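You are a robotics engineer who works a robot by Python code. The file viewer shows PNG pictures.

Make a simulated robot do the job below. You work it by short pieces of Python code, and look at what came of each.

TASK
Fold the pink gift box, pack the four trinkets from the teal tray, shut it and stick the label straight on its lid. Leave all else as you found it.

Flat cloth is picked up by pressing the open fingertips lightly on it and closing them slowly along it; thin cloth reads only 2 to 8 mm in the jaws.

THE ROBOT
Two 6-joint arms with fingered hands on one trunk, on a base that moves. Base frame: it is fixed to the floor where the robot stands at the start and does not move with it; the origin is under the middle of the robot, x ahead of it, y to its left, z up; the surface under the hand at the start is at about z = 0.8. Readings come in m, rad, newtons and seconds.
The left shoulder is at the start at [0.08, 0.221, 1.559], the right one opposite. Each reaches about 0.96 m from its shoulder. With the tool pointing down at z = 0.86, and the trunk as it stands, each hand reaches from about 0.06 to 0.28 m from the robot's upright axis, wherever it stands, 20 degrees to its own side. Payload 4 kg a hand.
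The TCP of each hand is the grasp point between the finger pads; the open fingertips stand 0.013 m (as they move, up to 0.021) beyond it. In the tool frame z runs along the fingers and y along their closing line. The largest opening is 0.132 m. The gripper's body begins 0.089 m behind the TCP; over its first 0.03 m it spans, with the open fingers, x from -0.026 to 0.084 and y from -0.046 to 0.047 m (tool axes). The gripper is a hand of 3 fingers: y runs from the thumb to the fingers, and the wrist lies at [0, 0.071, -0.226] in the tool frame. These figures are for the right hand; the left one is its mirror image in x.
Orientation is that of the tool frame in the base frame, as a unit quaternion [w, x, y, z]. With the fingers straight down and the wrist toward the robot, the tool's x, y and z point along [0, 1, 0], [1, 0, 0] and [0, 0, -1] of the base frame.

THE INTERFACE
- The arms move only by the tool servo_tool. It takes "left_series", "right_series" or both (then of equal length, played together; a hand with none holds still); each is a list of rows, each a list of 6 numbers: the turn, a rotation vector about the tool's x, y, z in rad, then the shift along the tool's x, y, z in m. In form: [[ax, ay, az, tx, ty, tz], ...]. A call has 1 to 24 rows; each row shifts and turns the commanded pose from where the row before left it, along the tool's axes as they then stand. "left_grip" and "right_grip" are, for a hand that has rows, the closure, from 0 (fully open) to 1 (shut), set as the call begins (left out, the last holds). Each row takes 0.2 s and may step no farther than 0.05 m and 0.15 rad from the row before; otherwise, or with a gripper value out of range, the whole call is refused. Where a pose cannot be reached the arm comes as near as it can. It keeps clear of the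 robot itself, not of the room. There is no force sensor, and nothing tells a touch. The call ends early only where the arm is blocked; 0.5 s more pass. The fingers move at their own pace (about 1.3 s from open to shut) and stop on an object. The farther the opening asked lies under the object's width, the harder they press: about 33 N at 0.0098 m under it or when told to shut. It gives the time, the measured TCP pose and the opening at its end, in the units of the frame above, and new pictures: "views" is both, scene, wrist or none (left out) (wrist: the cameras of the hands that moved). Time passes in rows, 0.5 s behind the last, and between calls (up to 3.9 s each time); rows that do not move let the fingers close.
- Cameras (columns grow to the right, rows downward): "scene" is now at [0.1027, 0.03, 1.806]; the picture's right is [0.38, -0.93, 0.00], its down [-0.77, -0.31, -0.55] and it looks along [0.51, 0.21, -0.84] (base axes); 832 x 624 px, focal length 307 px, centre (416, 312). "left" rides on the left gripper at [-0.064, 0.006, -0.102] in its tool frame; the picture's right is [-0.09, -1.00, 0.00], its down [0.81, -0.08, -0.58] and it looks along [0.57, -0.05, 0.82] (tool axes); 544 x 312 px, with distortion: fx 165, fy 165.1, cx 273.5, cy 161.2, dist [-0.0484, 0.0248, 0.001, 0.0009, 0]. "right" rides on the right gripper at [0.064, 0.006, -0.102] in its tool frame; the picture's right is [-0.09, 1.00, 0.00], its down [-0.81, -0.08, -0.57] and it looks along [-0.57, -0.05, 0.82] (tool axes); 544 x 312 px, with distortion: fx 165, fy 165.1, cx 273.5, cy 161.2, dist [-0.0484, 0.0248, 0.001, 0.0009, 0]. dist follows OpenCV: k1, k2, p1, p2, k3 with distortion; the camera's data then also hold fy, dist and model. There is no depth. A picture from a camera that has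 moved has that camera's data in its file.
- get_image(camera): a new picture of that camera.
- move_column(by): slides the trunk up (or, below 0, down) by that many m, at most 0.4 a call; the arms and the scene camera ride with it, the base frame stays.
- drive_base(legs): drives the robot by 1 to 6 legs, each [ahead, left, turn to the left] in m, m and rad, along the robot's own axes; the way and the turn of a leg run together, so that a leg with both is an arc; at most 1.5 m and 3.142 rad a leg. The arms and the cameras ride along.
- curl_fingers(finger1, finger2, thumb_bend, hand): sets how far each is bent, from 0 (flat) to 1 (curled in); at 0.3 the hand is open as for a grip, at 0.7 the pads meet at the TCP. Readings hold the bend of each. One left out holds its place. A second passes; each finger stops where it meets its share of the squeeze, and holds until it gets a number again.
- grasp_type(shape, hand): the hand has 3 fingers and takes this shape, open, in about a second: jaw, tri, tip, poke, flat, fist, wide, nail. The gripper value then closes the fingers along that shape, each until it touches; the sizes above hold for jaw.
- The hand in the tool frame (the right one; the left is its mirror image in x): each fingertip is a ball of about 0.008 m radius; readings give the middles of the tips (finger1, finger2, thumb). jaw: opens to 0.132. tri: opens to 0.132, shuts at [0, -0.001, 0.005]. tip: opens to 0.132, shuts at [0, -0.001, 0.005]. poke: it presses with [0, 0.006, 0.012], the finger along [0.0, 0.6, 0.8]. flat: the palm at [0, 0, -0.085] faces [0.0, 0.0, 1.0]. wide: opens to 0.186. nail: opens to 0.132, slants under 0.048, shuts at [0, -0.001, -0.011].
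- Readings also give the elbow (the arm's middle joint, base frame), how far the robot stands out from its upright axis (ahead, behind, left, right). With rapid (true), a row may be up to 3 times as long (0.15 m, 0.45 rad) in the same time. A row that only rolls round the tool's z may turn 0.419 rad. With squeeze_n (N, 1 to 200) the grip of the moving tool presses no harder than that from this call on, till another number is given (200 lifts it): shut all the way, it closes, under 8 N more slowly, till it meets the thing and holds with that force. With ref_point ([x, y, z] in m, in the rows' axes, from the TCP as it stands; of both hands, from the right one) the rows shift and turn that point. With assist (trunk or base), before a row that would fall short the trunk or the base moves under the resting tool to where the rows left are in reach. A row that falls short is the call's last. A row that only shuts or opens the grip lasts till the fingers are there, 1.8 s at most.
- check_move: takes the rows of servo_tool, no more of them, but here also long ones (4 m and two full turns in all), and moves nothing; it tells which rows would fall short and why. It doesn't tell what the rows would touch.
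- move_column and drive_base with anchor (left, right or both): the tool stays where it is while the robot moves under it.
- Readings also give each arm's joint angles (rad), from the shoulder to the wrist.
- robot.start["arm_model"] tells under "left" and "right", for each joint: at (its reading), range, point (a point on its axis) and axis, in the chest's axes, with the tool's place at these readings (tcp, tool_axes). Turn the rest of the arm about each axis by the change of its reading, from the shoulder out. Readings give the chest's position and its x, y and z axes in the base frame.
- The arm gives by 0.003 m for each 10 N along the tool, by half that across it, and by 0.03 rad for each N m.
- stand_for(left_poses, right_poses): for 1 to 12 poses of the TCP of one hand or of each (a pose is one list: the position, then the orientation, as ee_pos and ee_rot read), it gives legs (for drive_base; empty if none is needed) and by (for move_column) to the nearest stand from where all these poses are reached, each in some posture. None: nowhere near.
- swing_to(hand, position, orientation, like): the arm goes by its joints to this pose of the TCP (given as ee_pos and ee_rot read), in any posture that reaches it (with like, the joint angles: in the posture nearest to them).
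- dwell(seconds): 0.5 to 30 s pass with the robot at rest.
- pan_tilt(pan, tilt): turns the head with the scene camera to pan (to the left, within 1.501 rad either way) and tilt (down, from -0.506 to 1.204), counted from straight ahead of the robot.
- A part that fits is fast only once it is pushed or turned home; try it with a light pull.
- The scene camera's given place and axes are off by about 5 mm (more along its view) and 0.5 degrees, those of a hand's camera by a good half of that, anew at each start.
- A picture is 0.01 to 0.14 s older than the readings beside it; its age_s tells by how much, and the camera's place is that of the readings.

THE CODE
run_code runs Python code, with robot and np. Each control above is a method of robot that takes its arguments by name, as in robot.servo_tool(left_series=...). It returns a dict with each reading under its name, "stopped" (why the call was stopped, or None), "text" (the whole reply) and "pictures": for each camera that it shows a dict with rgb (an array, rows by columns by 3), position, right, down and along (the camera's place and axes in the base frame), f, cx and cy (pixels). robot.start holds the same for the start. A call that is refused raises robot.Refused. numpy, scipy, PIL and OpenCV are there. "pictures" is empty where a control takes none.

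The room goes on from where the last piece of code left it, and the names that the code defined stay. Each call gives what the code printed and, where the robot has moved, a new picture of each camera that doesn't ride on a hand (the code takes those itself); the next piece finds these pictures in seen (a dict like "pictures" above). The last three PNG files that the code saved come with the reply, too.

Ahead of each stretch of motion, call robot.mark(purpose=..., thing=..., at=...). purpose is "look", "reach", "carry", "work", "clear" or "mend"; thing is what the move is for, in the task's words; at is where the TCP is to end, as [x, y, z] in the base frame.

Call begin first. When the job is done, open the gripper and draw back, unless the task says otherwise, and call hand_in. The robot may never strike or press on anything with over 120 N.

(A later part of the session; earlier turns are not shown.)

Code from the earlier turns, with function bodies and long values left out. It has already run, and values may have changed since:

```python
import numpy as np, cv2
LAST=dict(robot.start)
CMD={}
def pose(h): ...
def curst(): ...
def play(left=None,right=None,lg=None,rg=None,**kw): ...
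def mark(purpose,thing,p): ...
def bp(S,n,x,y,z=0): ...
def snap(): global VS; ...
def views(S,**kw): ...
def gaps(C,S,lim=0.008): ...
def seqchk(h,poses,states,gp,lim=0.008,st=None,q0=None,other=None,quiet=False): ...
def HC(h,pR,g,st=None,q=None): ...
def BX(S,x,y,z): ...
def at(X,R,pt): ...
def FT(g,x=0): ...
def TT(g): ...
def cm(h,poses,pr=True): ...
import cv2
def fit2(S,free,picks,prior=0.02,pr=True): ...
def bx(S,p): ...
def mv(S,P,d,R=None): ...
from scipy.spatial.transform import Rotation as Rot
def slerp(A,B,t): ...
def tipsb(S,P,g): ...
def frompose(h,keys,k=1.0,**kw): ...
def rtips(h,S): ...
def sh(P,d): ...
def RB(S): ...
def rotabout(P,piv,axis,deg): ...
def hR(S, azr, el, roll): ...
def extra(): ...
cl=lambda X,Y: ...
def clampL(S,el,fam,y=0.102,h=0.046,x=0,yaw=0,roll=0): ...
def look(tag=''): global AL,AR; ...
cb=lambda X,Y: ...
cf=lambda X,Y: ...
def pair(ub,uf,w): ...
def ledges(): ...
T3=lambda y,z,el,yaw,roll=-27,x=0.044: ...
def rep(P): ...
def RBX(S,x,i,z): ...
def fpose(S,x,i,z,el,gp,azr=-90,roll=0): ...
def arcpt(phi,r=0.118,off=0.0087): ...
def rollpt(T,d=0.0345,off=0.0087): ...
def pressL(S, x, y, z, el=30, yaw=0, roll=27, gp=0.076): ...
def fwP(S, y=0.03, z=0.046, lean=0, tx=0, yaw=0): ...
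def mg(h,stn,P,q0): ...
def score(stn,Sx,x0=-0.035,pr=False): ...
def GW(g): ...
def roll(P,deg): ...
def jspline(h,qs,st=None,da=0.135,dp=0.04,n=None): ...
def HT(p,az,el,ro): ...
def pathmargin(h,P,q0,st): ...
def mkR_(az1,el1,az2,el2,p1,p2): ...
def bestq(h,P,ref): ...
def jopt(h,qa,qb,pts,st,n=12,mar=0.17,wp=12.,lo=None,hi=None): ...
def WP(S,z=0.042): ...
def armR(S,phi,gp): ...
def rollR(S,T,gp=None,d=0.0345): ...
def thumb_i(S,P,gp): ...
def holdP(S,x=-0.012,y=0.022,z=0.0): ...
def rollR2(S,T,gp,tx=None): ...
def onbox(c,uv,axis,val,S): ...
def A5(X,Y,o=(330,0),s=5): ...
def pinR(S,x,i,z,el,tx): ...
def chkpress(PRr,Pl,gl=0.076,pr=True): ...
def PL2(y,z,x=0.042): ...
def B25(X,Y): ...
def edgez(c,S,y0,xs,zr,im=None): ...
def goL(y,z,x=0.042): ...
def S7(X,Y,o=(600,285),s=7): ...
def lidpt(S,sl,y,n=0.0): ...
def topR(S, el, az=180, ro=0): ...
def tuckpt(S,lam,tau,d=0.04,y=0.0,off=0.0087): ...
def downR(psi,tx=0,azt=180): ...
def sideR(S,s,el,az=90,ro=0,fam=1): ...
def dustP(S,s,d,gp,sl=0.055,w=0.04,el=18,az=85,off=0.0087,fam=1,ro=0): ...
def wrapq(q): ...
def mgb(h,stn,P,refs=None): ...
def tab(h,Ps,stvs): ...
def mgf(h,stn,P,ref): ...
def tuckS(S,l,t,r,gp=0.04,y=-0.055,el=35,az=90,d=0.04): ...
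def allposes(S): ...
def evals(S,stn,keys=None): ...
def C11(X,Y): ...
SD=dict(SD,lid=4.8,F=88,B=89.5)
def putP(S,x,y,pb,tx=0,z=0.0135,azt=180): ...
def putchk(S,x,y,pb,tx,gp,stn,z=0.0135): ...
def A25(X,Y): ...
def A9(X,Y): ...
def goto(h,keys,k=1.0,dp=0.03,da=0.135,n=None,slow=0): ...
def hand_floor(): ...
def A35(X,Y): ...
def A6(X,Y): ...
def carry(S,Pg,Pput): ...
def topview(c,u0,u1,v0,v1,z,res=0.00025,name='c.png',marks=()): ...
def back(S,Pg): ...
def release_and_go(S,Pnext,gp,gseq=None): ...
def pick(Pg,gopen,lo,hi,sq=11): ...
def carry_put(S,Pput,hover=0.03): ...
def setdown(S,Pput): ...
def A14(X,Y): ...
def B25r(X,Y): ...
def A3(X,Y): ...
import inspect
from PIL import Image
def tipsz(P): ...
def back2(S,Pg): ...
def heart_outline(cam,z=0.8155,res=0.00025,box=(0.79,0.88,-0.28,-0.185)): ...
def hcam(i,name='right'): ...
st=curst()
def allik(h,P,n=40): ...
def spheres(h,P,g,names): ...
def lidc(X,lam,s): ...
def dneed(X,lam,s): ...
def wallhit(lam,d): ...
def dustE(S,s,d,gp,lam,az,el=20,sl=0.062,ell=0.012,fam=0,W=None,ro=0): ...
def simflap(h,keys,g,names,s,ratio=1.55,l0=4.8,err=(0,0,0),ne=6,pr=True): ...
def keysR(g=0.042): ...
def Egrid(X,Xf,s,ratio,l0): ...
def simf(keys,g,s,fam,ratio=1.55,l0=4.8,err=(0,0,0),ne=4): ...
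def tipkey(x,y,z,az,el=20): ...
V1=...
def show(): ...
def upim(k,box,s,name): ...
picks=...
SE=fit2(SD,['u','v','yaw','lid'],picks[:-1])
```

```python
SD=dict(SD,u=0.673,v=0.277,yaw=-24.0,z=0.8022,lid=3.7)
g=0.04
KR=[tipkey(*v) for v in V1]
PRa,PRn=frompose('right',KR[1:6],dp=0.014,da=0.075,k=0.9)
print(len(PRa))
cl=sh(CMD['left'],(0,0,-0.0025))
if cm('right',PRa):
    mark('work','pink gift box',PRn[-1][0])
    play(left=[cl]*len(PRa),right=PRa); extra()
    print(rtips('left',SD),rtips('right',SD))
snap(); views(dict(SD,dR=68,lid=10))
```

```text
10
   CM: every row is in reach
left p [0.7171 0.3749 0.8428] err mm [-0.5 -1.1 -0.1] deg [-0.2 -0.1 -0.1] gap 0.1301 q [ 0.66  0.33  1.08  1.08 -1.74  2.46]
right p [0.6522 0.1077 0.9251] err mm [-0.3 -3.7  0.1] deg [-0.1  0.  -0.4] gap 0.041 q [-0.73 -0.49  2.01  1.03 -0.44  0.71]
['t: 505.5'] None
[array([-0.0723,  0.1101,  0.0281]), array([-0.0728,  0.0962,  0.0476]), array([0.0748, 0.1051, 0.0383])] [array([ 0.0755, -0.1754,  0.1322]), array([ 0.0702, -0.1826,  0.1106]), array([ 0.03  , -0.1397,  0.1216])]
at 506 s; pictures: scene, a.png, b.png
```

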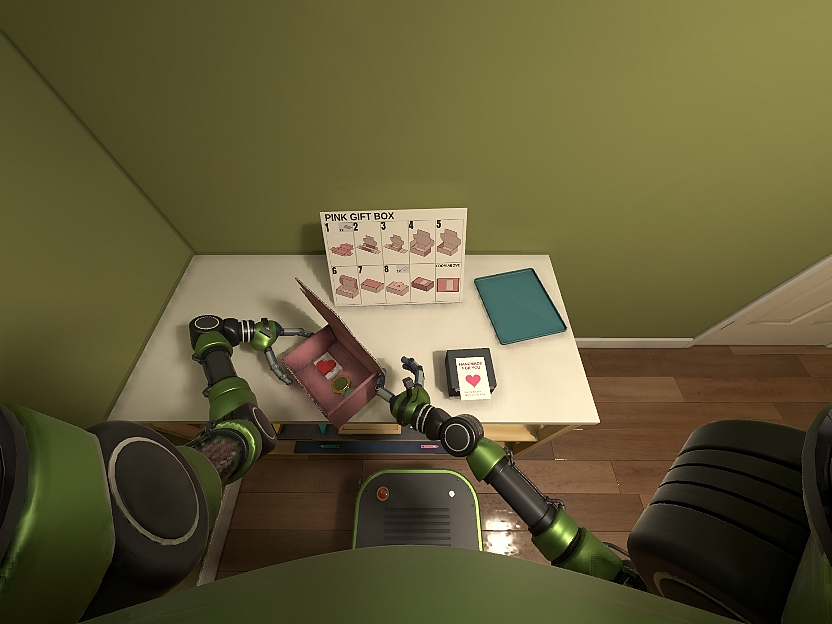

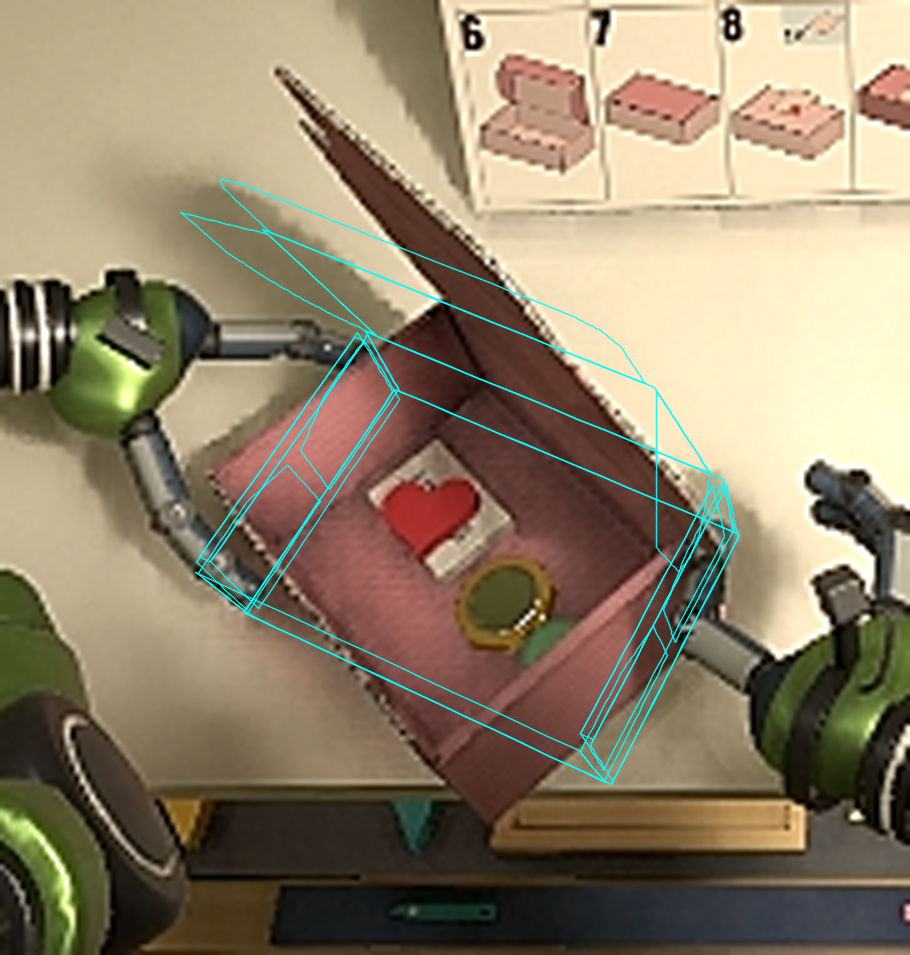

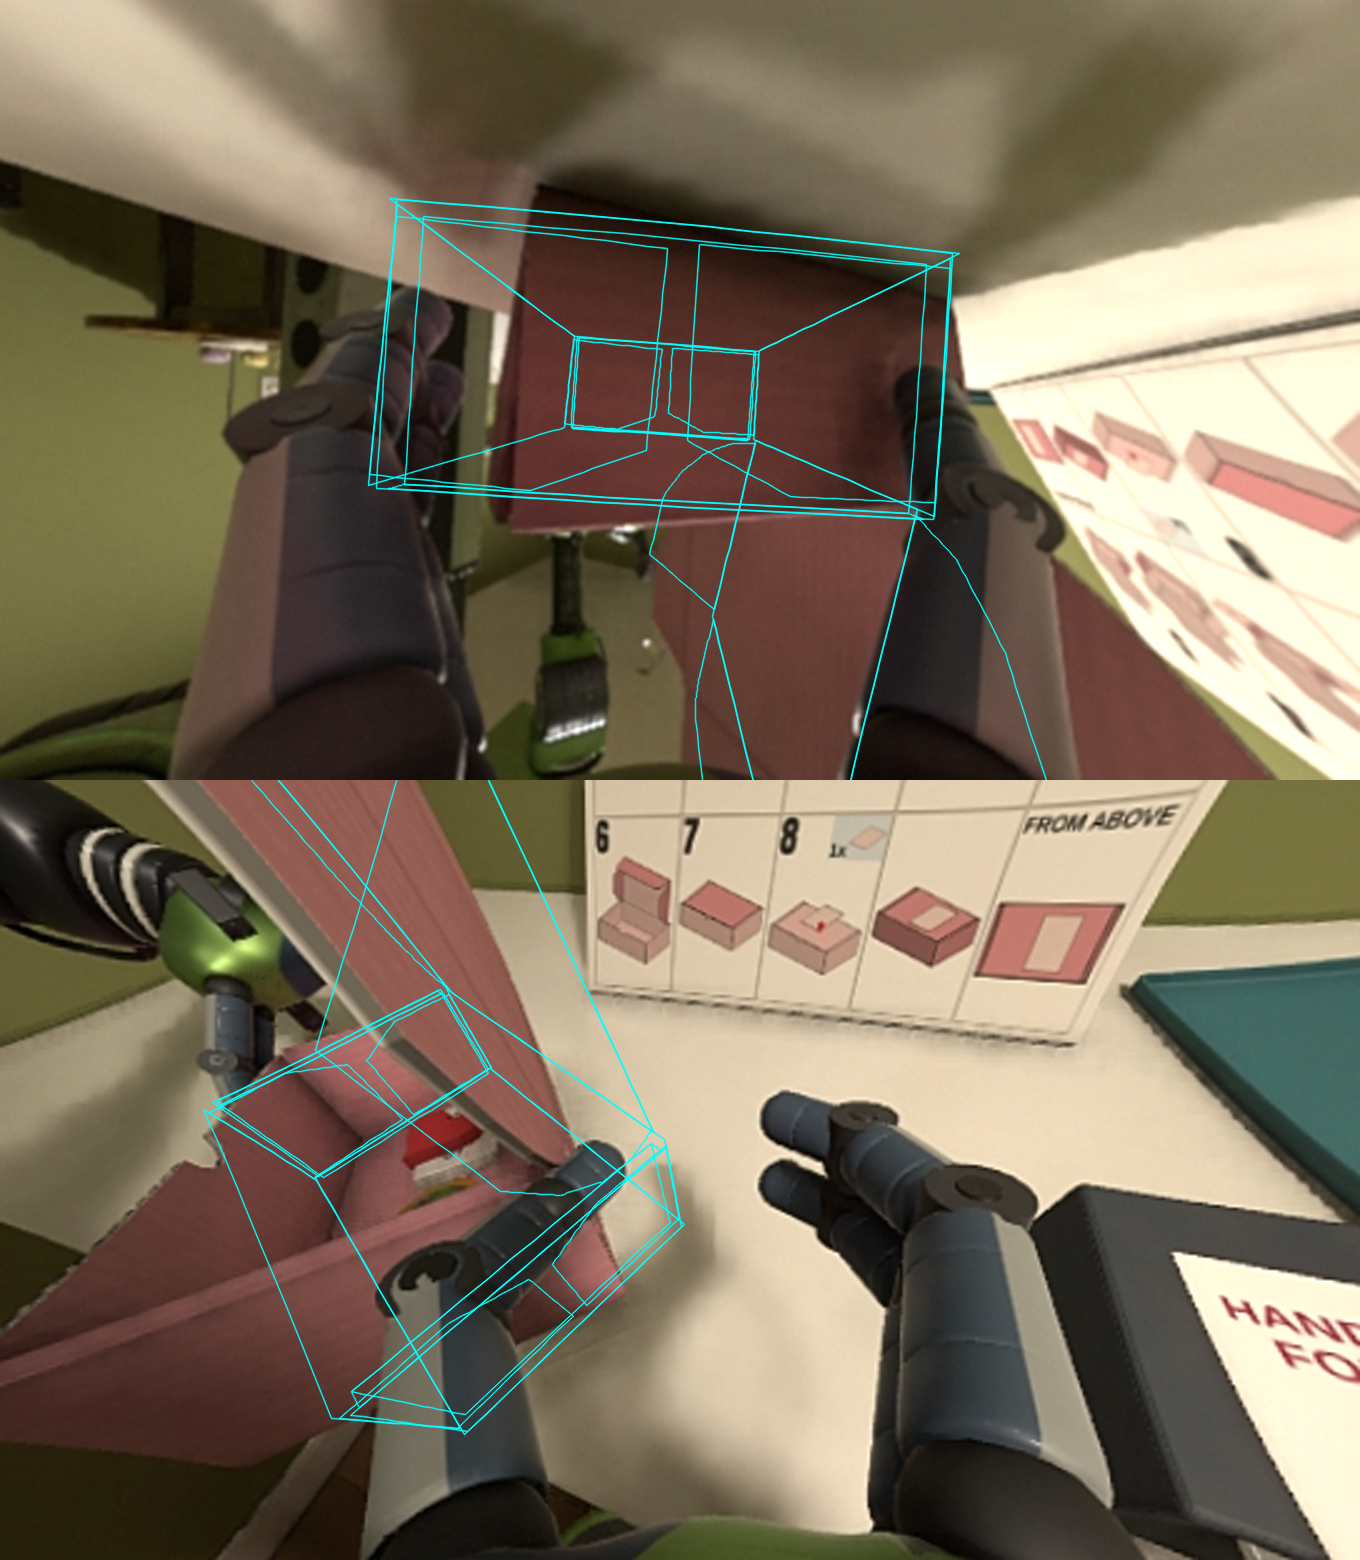

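```python
upim('left',(170,50,500,312),4,'/tmp/l.png'); upim('right',(0,0,270,312),4,'/tmp/r.png'); upim('scene',(270,270,410,440),7,'/tmp/s.png')
```

```text
at 506 s; pictures: l.png, r.png, s.png
```

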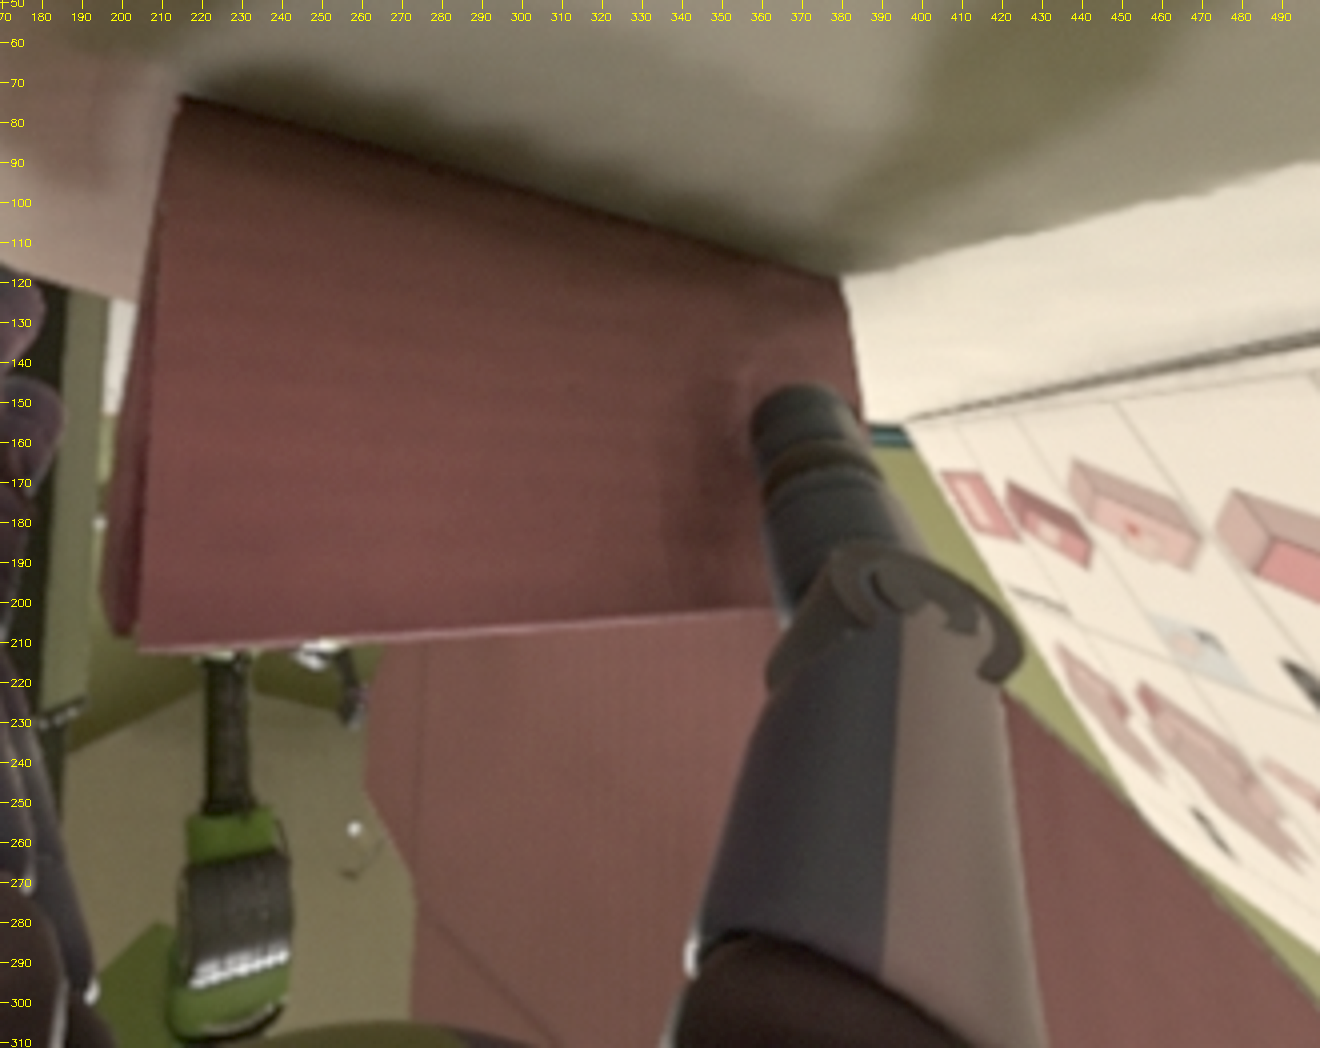

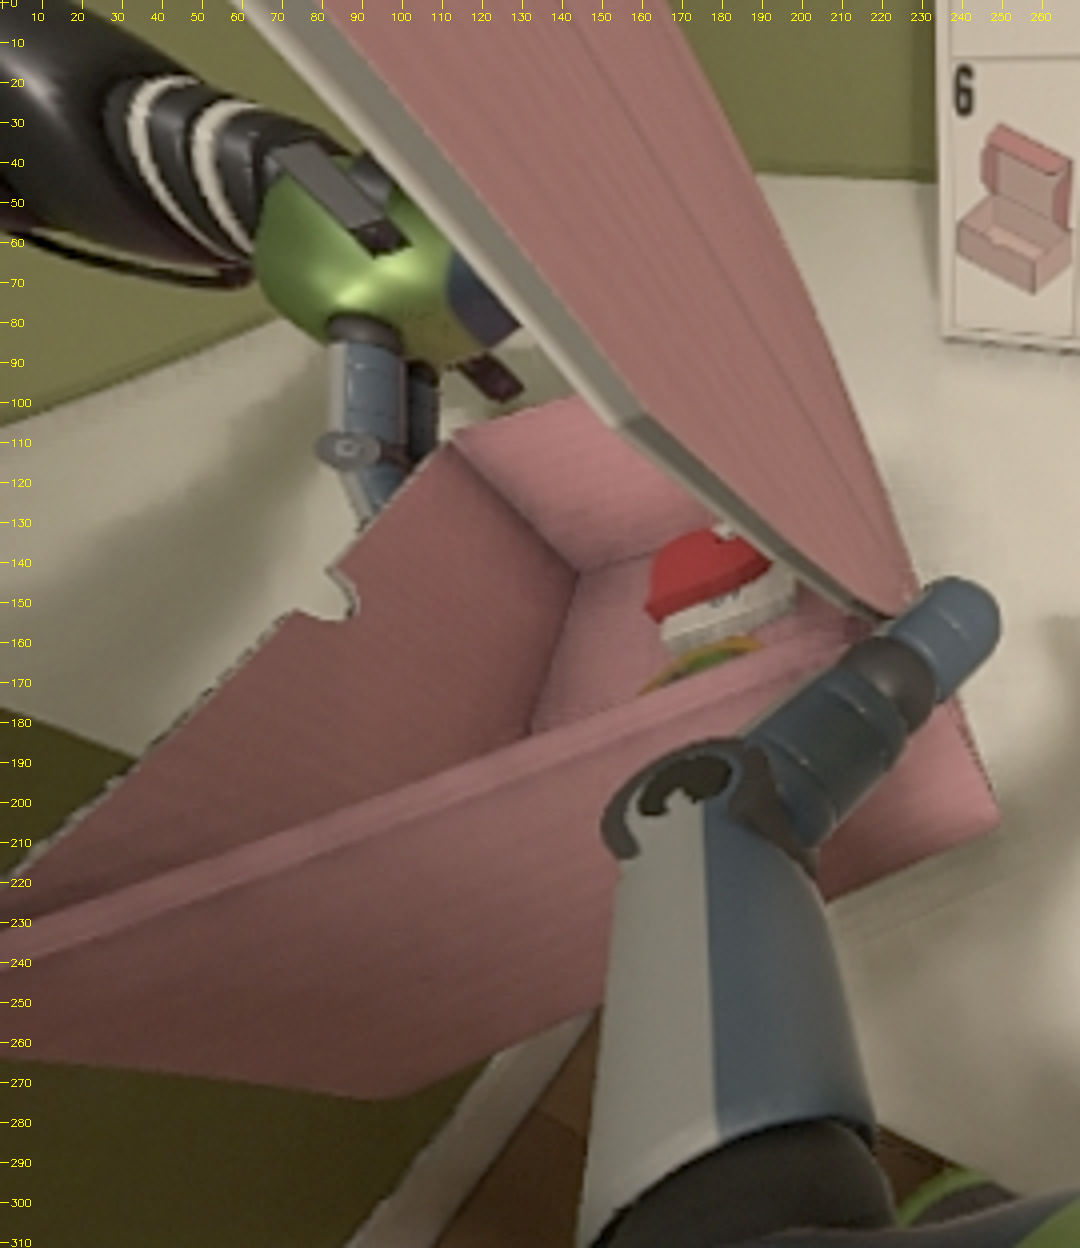

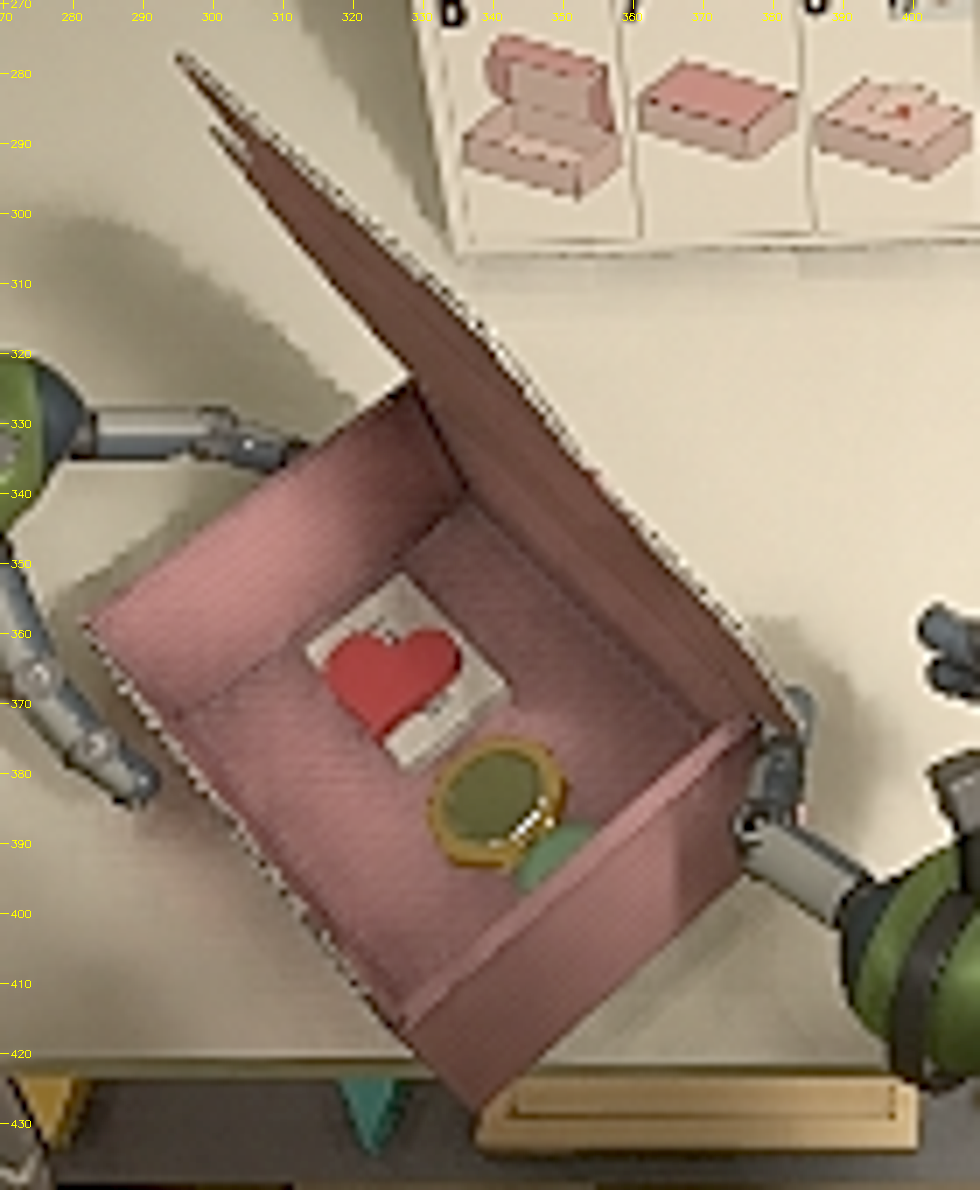

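```python
picks=[('right','base',(0.079,-0.12,-0.001),249,206),('right','base',(-0.079,-0.12,-0.001),97,274.5),('right','base',(-0.076,0.1105,0.001),145,142),('right','base',(-0.077,0.1105,0.0765),113,110),
('left','base',(-0.079,0.12,0.0),215,73),('left','base',(0.079,0.12,0.0),380,119),('left','base',(-0.079,0.12,0.0765),204,212),
('scene','base',(-0.079,0.119,0.0765),281.5,358.5),('scene','base',(-0.079,-0.119,0.0765),327,417.5),('scene','base',(-0.079,-0.12,0),338,429),('scene','base',(0.077,0.115,0.0765),328,323.5),
('scene','dL',(0.2717,0.1736),299.5,287.5),('scene','T',(0.368,0.093),295,277.5),('right','dR',(0.2182,-0.1736),157,105)]
SE=fit2(dict(SD,yaw=-45,roll=-10),['u','v','yaw','lid','z','pitch','roll','dR'],picks)
views(SE)
for x in (-0.079,0.079):
    for y in (-0.12,0.12): print(x,y,np.round(bp(SE,'base',x,y),4))
print(np.round(pose('right')[0]+pose('right')[1]@np.array(LAST['right_fingertips'][2]),4),[np.round(pose('left')[0]+pose('left')[1]@np.array(t),4) for t in LAST['left_fingertips']])
```

```text
{'u': 0.663, 'v': 0.2748, 'yaw': -46.7461, 'lid': 5.2037, 'z': 0.8248, 'pitch': -0.1829, 'roll': -11.0796, 'dR': -2.6385} res [ 1.4  0.1  0.1  0.1 -0.1  1.8 -1.4 -1.4 -1.4 -1.   0.4  1.7  1.3 -0.3 -0.7 -0.7 -1.  -0.1 -0.8  0.3  0.8  0.7 -0.3  1.3  0.5 -0.1 -0.  -0. ]
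-0.079 -0.12 [0.523  0.2516 0.8477]
-0.079 0.12 [0.6946 0.4129 0.8015]
0.079 -0.12 [0.6313 0.1366 0.8482]
0.079 0.12 [0.8029 0.2979 0.802 ]
[0.6436 0.1371 0.9238] [array([0.6517, 0.407 , 0.8303]), array([0.6456, 0.3945, 0.8498]), array([0.7841, 0.3426, 0.8405])]
at 506 s; pictures: a.png, b.png
```

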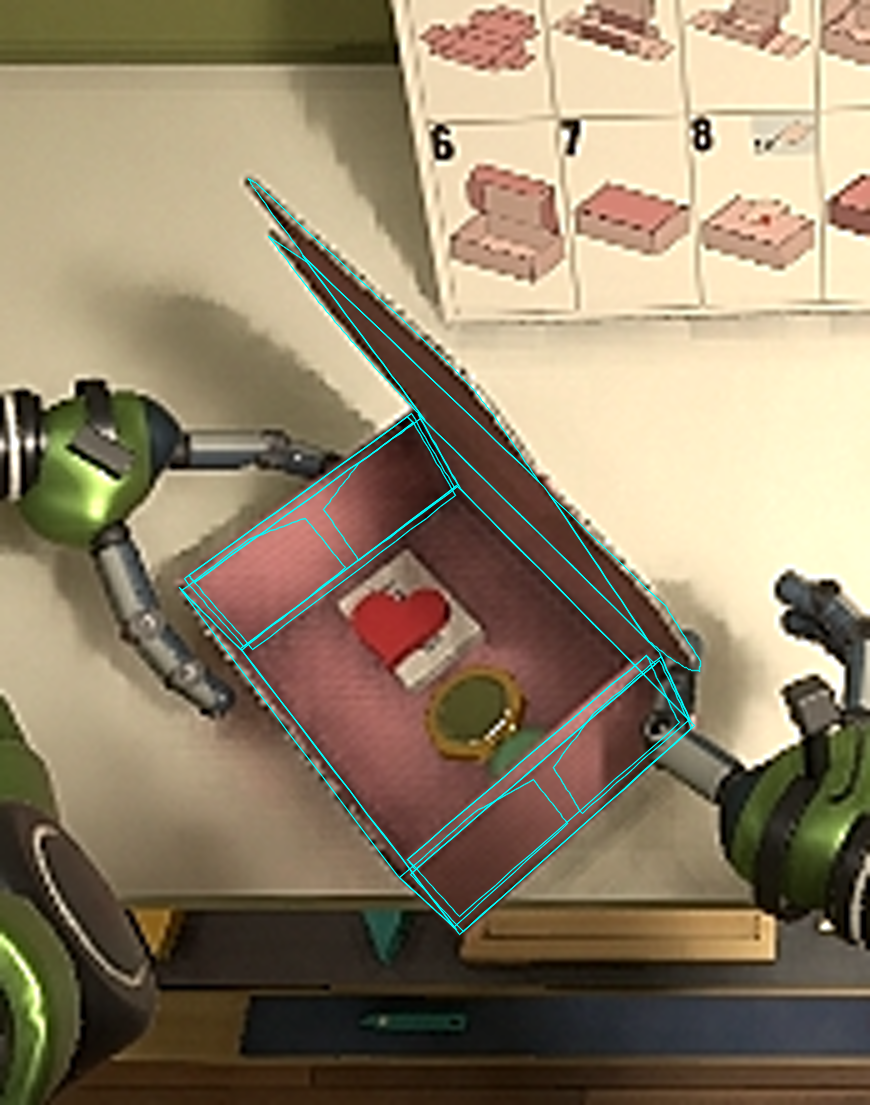

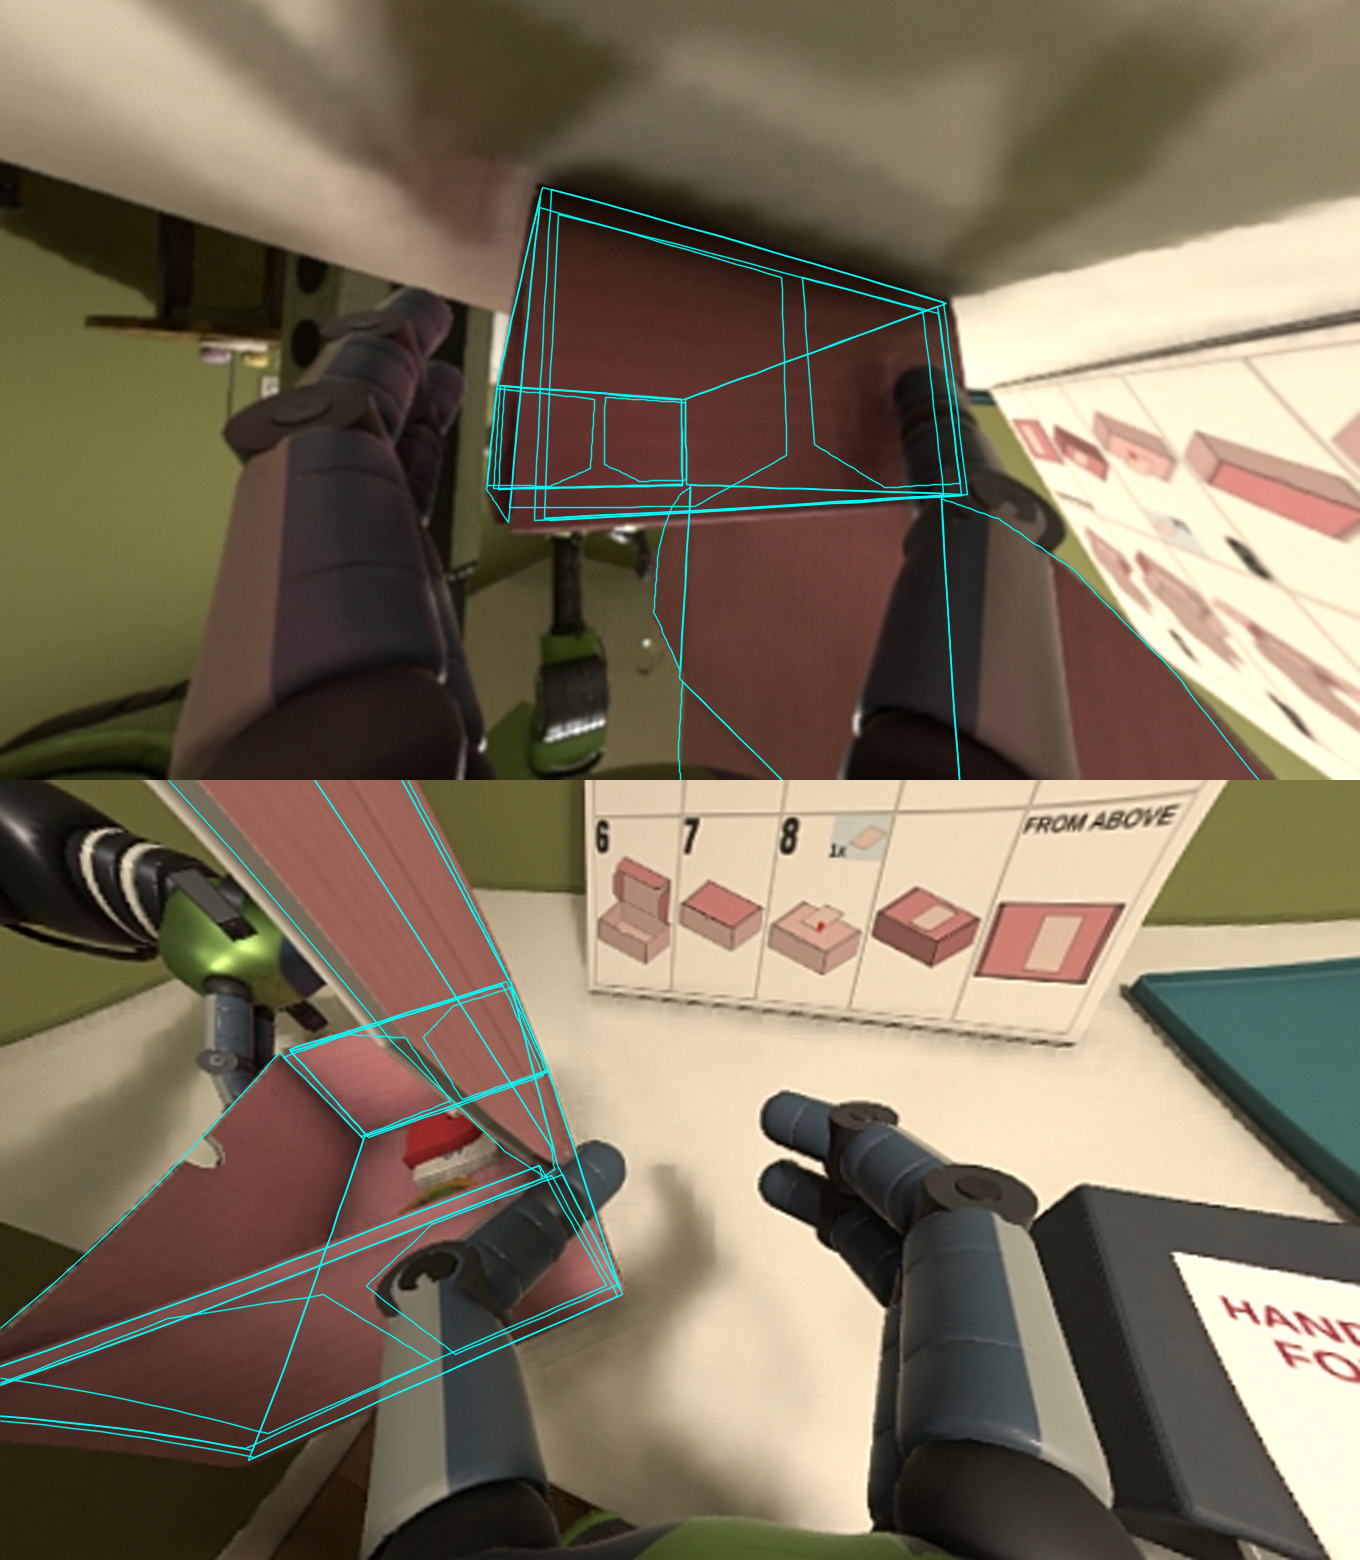

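```python
def pinchL(S,sl=0.10,y=0.087,el=40,az=90,lam=None):
    lam=S['lid'] if lam is None else lam
    X=lidpt(dict(S,lid=lam),sl,y);R=sideR(S,1,el,az,0,1)
    return rotabout(at(X,R,[0,-0.0005,0.005]),X,RB(S)[:,1],-lam)
def tipk(S,s,x,y,z,az,el,g,fam): return at(BX(S,x,y,z),sideR(S,s,el,az,0,fam),TT(g) if fam==0 else FT(g))
def evalpose(u,v,yaw,stn=None):
    stn=stn or st
    S=dict(SD,u=u,v=v,yaw=yaw,lid=-2);ql=np.array([0.65,0.4,1.1,1.1,-1.7,2.5]);qr=np.array([-0.2,-0.1,1.8,1.3,-1.5,0.3])
    o={}
    P=pinchL(S);o['pinchL']=min(mgf('left',stn,P,ql),mgf('left',stn,(P[0]-0.08*P[1][:,2],P[1]),ql))
    o['dL']=min(mgf('left',stn,tipk(S,1,*k,0.04,1),ql) for k in ((0.11,0.185,0.16,100,35),(0.10,0.16,0.15,105,30),(0.04,0.145,0.15,110,30),(0.04,0.075,0.15,92,25)))
    o['dR']=min(mgf('right',stn,tipk(S,-1,*k,0.04,0),qr) for k in ((0.11,-0.19,0.15,100,20),(0.04,-0.15,0.15,122,20),(0.04,-0.073,0.15,93,20)))
    o['tuck']=min(mgf('right',stn,tuckS(S,*k),qr) for k in ((0,-20,5),(0,110,5),(35,108,25),(68,108,45)))
    o['clamp']=mgf('left',stn,clampL(S,25,1),ql)
    o['label']=max(mg('right',stn,(BX(S,-0.055,-0.02,0.085),hR(S,180,10,0)),q0)[0] for q0 in ([-0.9,-0.3,1.9,0.5,-0.5,-0.5],[-0.9,-0.3,1.9,-1.0,0.5,-0.5],[-0.9,-0.3,1.9,1.5,0.7,-2.5]))
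    return o
for yaw in (-30,-20,-10,0):
    for (u,v) in ((0.68,0.26),(0.70,0.245),(0.72,0.235),(0.70,0.21)):
        o=evalpose(u,v,yaw);print(yaw,u,v,{k:round(x,2) for k,x in o.items()})
S_=dict(SD,u=0.7,v=0.245,yaw=-18,lid=-2)
for el,sl,y in ((40,0.10,0.087),(35,0.10,0.087),(45,0.11,0.08),(25,0.09,0.09)):
    print(el,sl,y,{k:round(x,4) for k,x in gaps(HC('left',pinchL(S_,sl,y,el),0.003),S_,0.015).items() if k[0] in('cam','palm','body')})
```

```text
-30 0.68 0.26 {'pinchL': 0.16, 'dL': 0.14, 'dR': 0.3, 'tuck': 0.2, 'clamp': 0.24, 'label': 0.39}
-30 0.7 0.245 {'pinchL': 0.17, 'dL': 0.14, 'dR': 0.26, 'tuck': 0.17, 'clamp': 0.29, 'label': 0.39}
-30 0.72 0.235 {'pinchL': 0.18, 'dL': -1.0, 'dR': 0.23, 'tuck': 0.15, 'clamp': 0.34, 'label': 0.41}
-30 0.7 0.21 {'pinchL': 0.11, 'dL': 0.09, 'dR': 0.15, 'tuck': 0.11, 'clamp': 0.32, 'label': 0.35}
-20 0.68 0.26 {'pinchL': 0.06, 'dL': 0.05, 'dR': 0.14, 'tuck': 0.08, 'clamp': 0.28, 'label': 0.41}
-20 0.7 0.245 {'pinchL': 0.06, 'dL': 0.04, 'dR': 0.1, 'tuck': 0.06, 'clamp': 0.33, 'label': 0.43}
-20 0.72 0.235 {'pinchL': 0.07, 'dL': 0.04, 'dR': 0.09, 'tuck': 0.04, 'clamp': 0.38, 'label': 0.45}
-20 0.7 0.21 {'pinchL': 0.01, 'dL': -0.0, 'dR': 0.02, 'tuck': -0.0, 'clamp': 0.38, 'label': 0.4}
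-10 0.68 0.26 {'pinchL': -0.04, 'dL': -0.02, 'dR': 0.01, 'tuck': -0.02, 'clamp': 0.35, 'label': 0.47}
-10 0.7 0.245 {'pinchL': -0.05, 'dL': -0.04, 'dR': -0.01, 'tuck': -0.05, 'clamp': 0.37, 'label': 0.5}
-10 0.72 0.235 {'pinchL': -0.05, 'dL': -0.05, 'dR': -0.02, 'tuck': -0.06, 'clamp': 0.37, 'label': 0.53}
-10 0.7 0.21 {'pinchL': -0.1, 'dL': -0.09, 'dR': -0.08, 'tuck': -0.11, 'clamp': 0.33, 'label': 0.49}
0 0.68 0.26 {'pinchL': -0.12, 'dL': -0.09, 'dR': -0.08, 'tuck': -0.12, 'clamp': 0.32, 'label': 0.5}
0 0.7 0.245 {'pinchL': -0.14, 'dL': -0.12, 'dR': -0.1, 'tuck': -0.14, 'clamp': 0.3, 'label': 0.55}
0 0.72 0.235 {'pinchL': -0.15, 'dL': -0.14, 'dR': -0.1, 'tuck': -0.14, 'clamp': 0.29, 'label': 0.61}
0 0.7 0.21 {'pinchL': -0.19, 'dL': -0.16, 'dR': -0.16, 'tuck': -0.19, 'clamp': 0.27, 'label': 0.58}
40 0.1 0.087 {}
35 0.1 0.087 {}
45 0.11 0.08 {}
25 0.09 0.09 {('palm', 'dL'): np.float64(0.003), ('body', 'dL'): np.float64(0.0046)}
at 506 s; pictures: none, as the robot has not moved
```

```python
st=curst()
SF=dict(SD,u=0.6615,v=0.2731,yaw=-46.7,lid=4.5,dR=0)
piv=BX(SF,0,0.12,0);axx=RB(SF)[:,0]
p0=pose('right')
tip=p0[0]+p0[1]@np.array([0,-0.036,-0.007])
def arc(a): 
    t2=piv+Rot.from_rotvec(np.radians(a)*axx).apply(tip-piv);return (p0[0]+t2-tip,p0[1])
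print([np.round(bx(SF,arc(a)[0]),3) for a in (0,5,11.3)],tipsb(SF,arc(11.3),0.04))
Pa=arc(11.5)
Pb=mv(SF,Pa,(0.004,-0.03,0.0))
Pb=(Pb[0],slerp(p0[1],sideR(SF,-1,20,100,0,0),0.5))
Pc_=at(BX(SF,0.071,-0.205,0.125),sideR(SF,-1,20,100,0,0),[0,0,0.005])
PRa,PRn=frompose('right',[arc(5),Pa,Pb,Pc_],dp=0.014,da=0.1,k=0.8)
print(len(PRa),[np.round(bx(SF,p[0]),3) for p in PRn])
seqchk('right',PRn,[SF]*len(PRn),[0.04]*len(PRn),0.012)
print(np.degrees(Rot.from_matrix(p0[1]@Pc_[1].T).magnitude()))
```

```text
[array([ 0.114, -0.12 ,  0.123]), array([ 0.114, -0.13 ,  0.102]), array([ 0.114, -0.14 ,  0.075])] [array([ 0.1432, -0.1422,  0.0844]), array([ 0.1402, -0.1499,  0.0619]), array([ 0.0884, -0.1259,  0.0734])]
13 [array([ 0.114, -0.124,  0.115]), array([ 0.114, -0.13 ,  0.103]), array([ 0.114, -0.134,  0.089]), array([ 0.114, -0.138,  0.076]), array([ 0.116, -0.15 ,  0.074]), array([ 0.119, -0.164,  0.074]), array([ 0.113, -0.176,  0.075]), array([ 0.104, -0.184,  0.081]), array([ 0.096, -0.192,  0.09 ]), array([ 0.089, -0.198,  0.1  ]), array([ 0.081, -0.203,  0.111]), array([ 0.074, -0.208,  0.122]), array([ 0.07 , -0.21 ,  0.128])]
right 13 rows; ikerr 0.0001 margin [1.14 0.44 0.44 1.43 1.27 2.35] max step 0.12 other (9,) q end [-0.68 -0.72  2.13  1.34 -0.63  0.33]
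    ('th0', 'dR') rows 0-0 min 10.4 mm at 0
    ('th1', 'lid') rows 0-0 min 8.8 mm at 0
    ('th1', 'dR') rows 0-4 min -4.9 mm at 0
    ('th2', 'lid') rows 0-3 min 0.9 mm at 0
    ('th2', 'dR') rows 0-4 min -8.0 mm at 0
    ('th2', 'B') rows 2-3 min 3.7 mm at 3
    ('th2', 'SR') rows 2-3 min 2.2 mm at 3
    ('th2', 'tR') rows 2-3 min 5.9 mm at 3
    ('th1', 'SR') rows 3-3 min 8.4 mm at 3
    ('th1', 'tR') rows 3-3 min 10.2 mm at 3
    ('th2', 'eBR') rows 3-3 min 4.1 mm at 3
    ('th2', 'IR') rows 3-3 min 11.6 mm at 3
    ('f20', 'disp') rows 4-7 min -2.7 mm at 6
    ('f21', 'disp') rows 4-7 min -1.4 mm at 6
11.655999203280595
at 506 s; pictures: none, as the robot has not moved
```

```python
Rf=sideR(SF,-1,22,103,0,0)
Pb=(BX(SF,0.104,-0.160,0.074),slerp(p0[1],Rf,0.3))
Pb2=(BX(SF,0.078,-0.168,0.079),slerp(p0[1],Rf,0.7))
Pb3=(BX(SF,0.069,-0.166,0.105),Rf)
Pc_=at(BX(SF,0.072,-0.150,0.140),Rf,[0,0,0.005])
PRa,PRn=frompose('right',[arc(5),Pa,Pb,Pb2,Pb3,Pc_],dp=0.014,da=0.1,k=0.8)
print(len(PRa),[np.round(bx(SF,p[0]),3) for p in PRn])
seqchk('right',PRn[3:],[SF]*len(PRn),[0.04]*len(PRn),0.014)
```

```text
14 [array([ 0.114, -0.124,  0.116]), array([ 0.114, -0.129,  0.104]), array([ 0.114, -0.133,  0.092]), array([ 0.114, -0.137,  0.079]), array([ 0.112, -0.146,  0.074]), array([ 0.106, -0.158,  0.075]), array([ 0.095, -0.165,  0.076]), array([ 0.083, -0.168,  0.078]), array([ 0.074, -0.168,  0.087]), array([ 0.07 , -0.167,  0.099]), array([ 0.068, -0.165,  0.112]), array([ 0.068, -0.161,  0.125]), array([ 0.07 , -0.157,  0.137]), array([ 0.071, -0.155,  0.143])]
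right 11 rows; ikerr 0.0000 margin [1.08 0.57 0.43 1.48 1.43 2.28] max step 0.07 other (9,) q end [-0.77 -0.57  2.13  1.03 -0.57  0.72]
    ('th1', 'SR') rows 0-0 min 8.8 mm at 0
    ('th1', 'tR') rows 0-0 min 10.0 mm at 0
    ('th1', 'dR') rows 0-1 min -2.0 mm at 0
    ('th2', 'B') rows 0-1 min 3.5 mm at 0
    ('th2', 'lid') rows 0-0 min 9.2 mm at 0
    ('th2', 'eBR') rows 0-1 min 5.3 mm at 0
    ('th2', 'SR') rows 0-1 min 2.9 mm at 0
    ('th2', 'tR') rows 0-1 min 5.7 mm at 0
    ('th2', 'IR') rows 0-0 min 11.4 mm at 0
    ('th2', 'dR') rows 0-2 min -5.1 mm at 0
    ('f20', 'disp') rows 2-2 min 11.6 mm at 2
    ('f21', 'disp') rows 2-2 min 13.1 mm at 2
    ('f12', 'dR') rows 7-8 min 11.8 mm at 7
    ('f22', 'dR') rows 8-10 min 10.6 mm at 8
at 506 s; pictures: none, as the robot has not moved
```

```python
if cm('right',PRa):
    mark('mend','pink gift box',PRn[5][0])
    play(right=PRa[:6]); extra()
snap(); views(SF)
```

```text
CM: every row is in reach
left p [0.7171 0.3749 0.8428] err mm [-0.5 -1.1 -0.1] deg [-0.2 -0.1 -0.1] gap 0.1296 q [ 0.66  0.34  1.08  1.08 -1.74  2.46]
right p [0.6203 0.0884 0.8776] err mm [ 0.9 -2.8  0.8] deg [0.  0.2 0.1] gap 0.0401 q [-0.71 -0.56  1.92  1.38 -0.43  0.32]
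['t: 507.3'] None
at 507 s; pictures: scene, a.png, b.png
```

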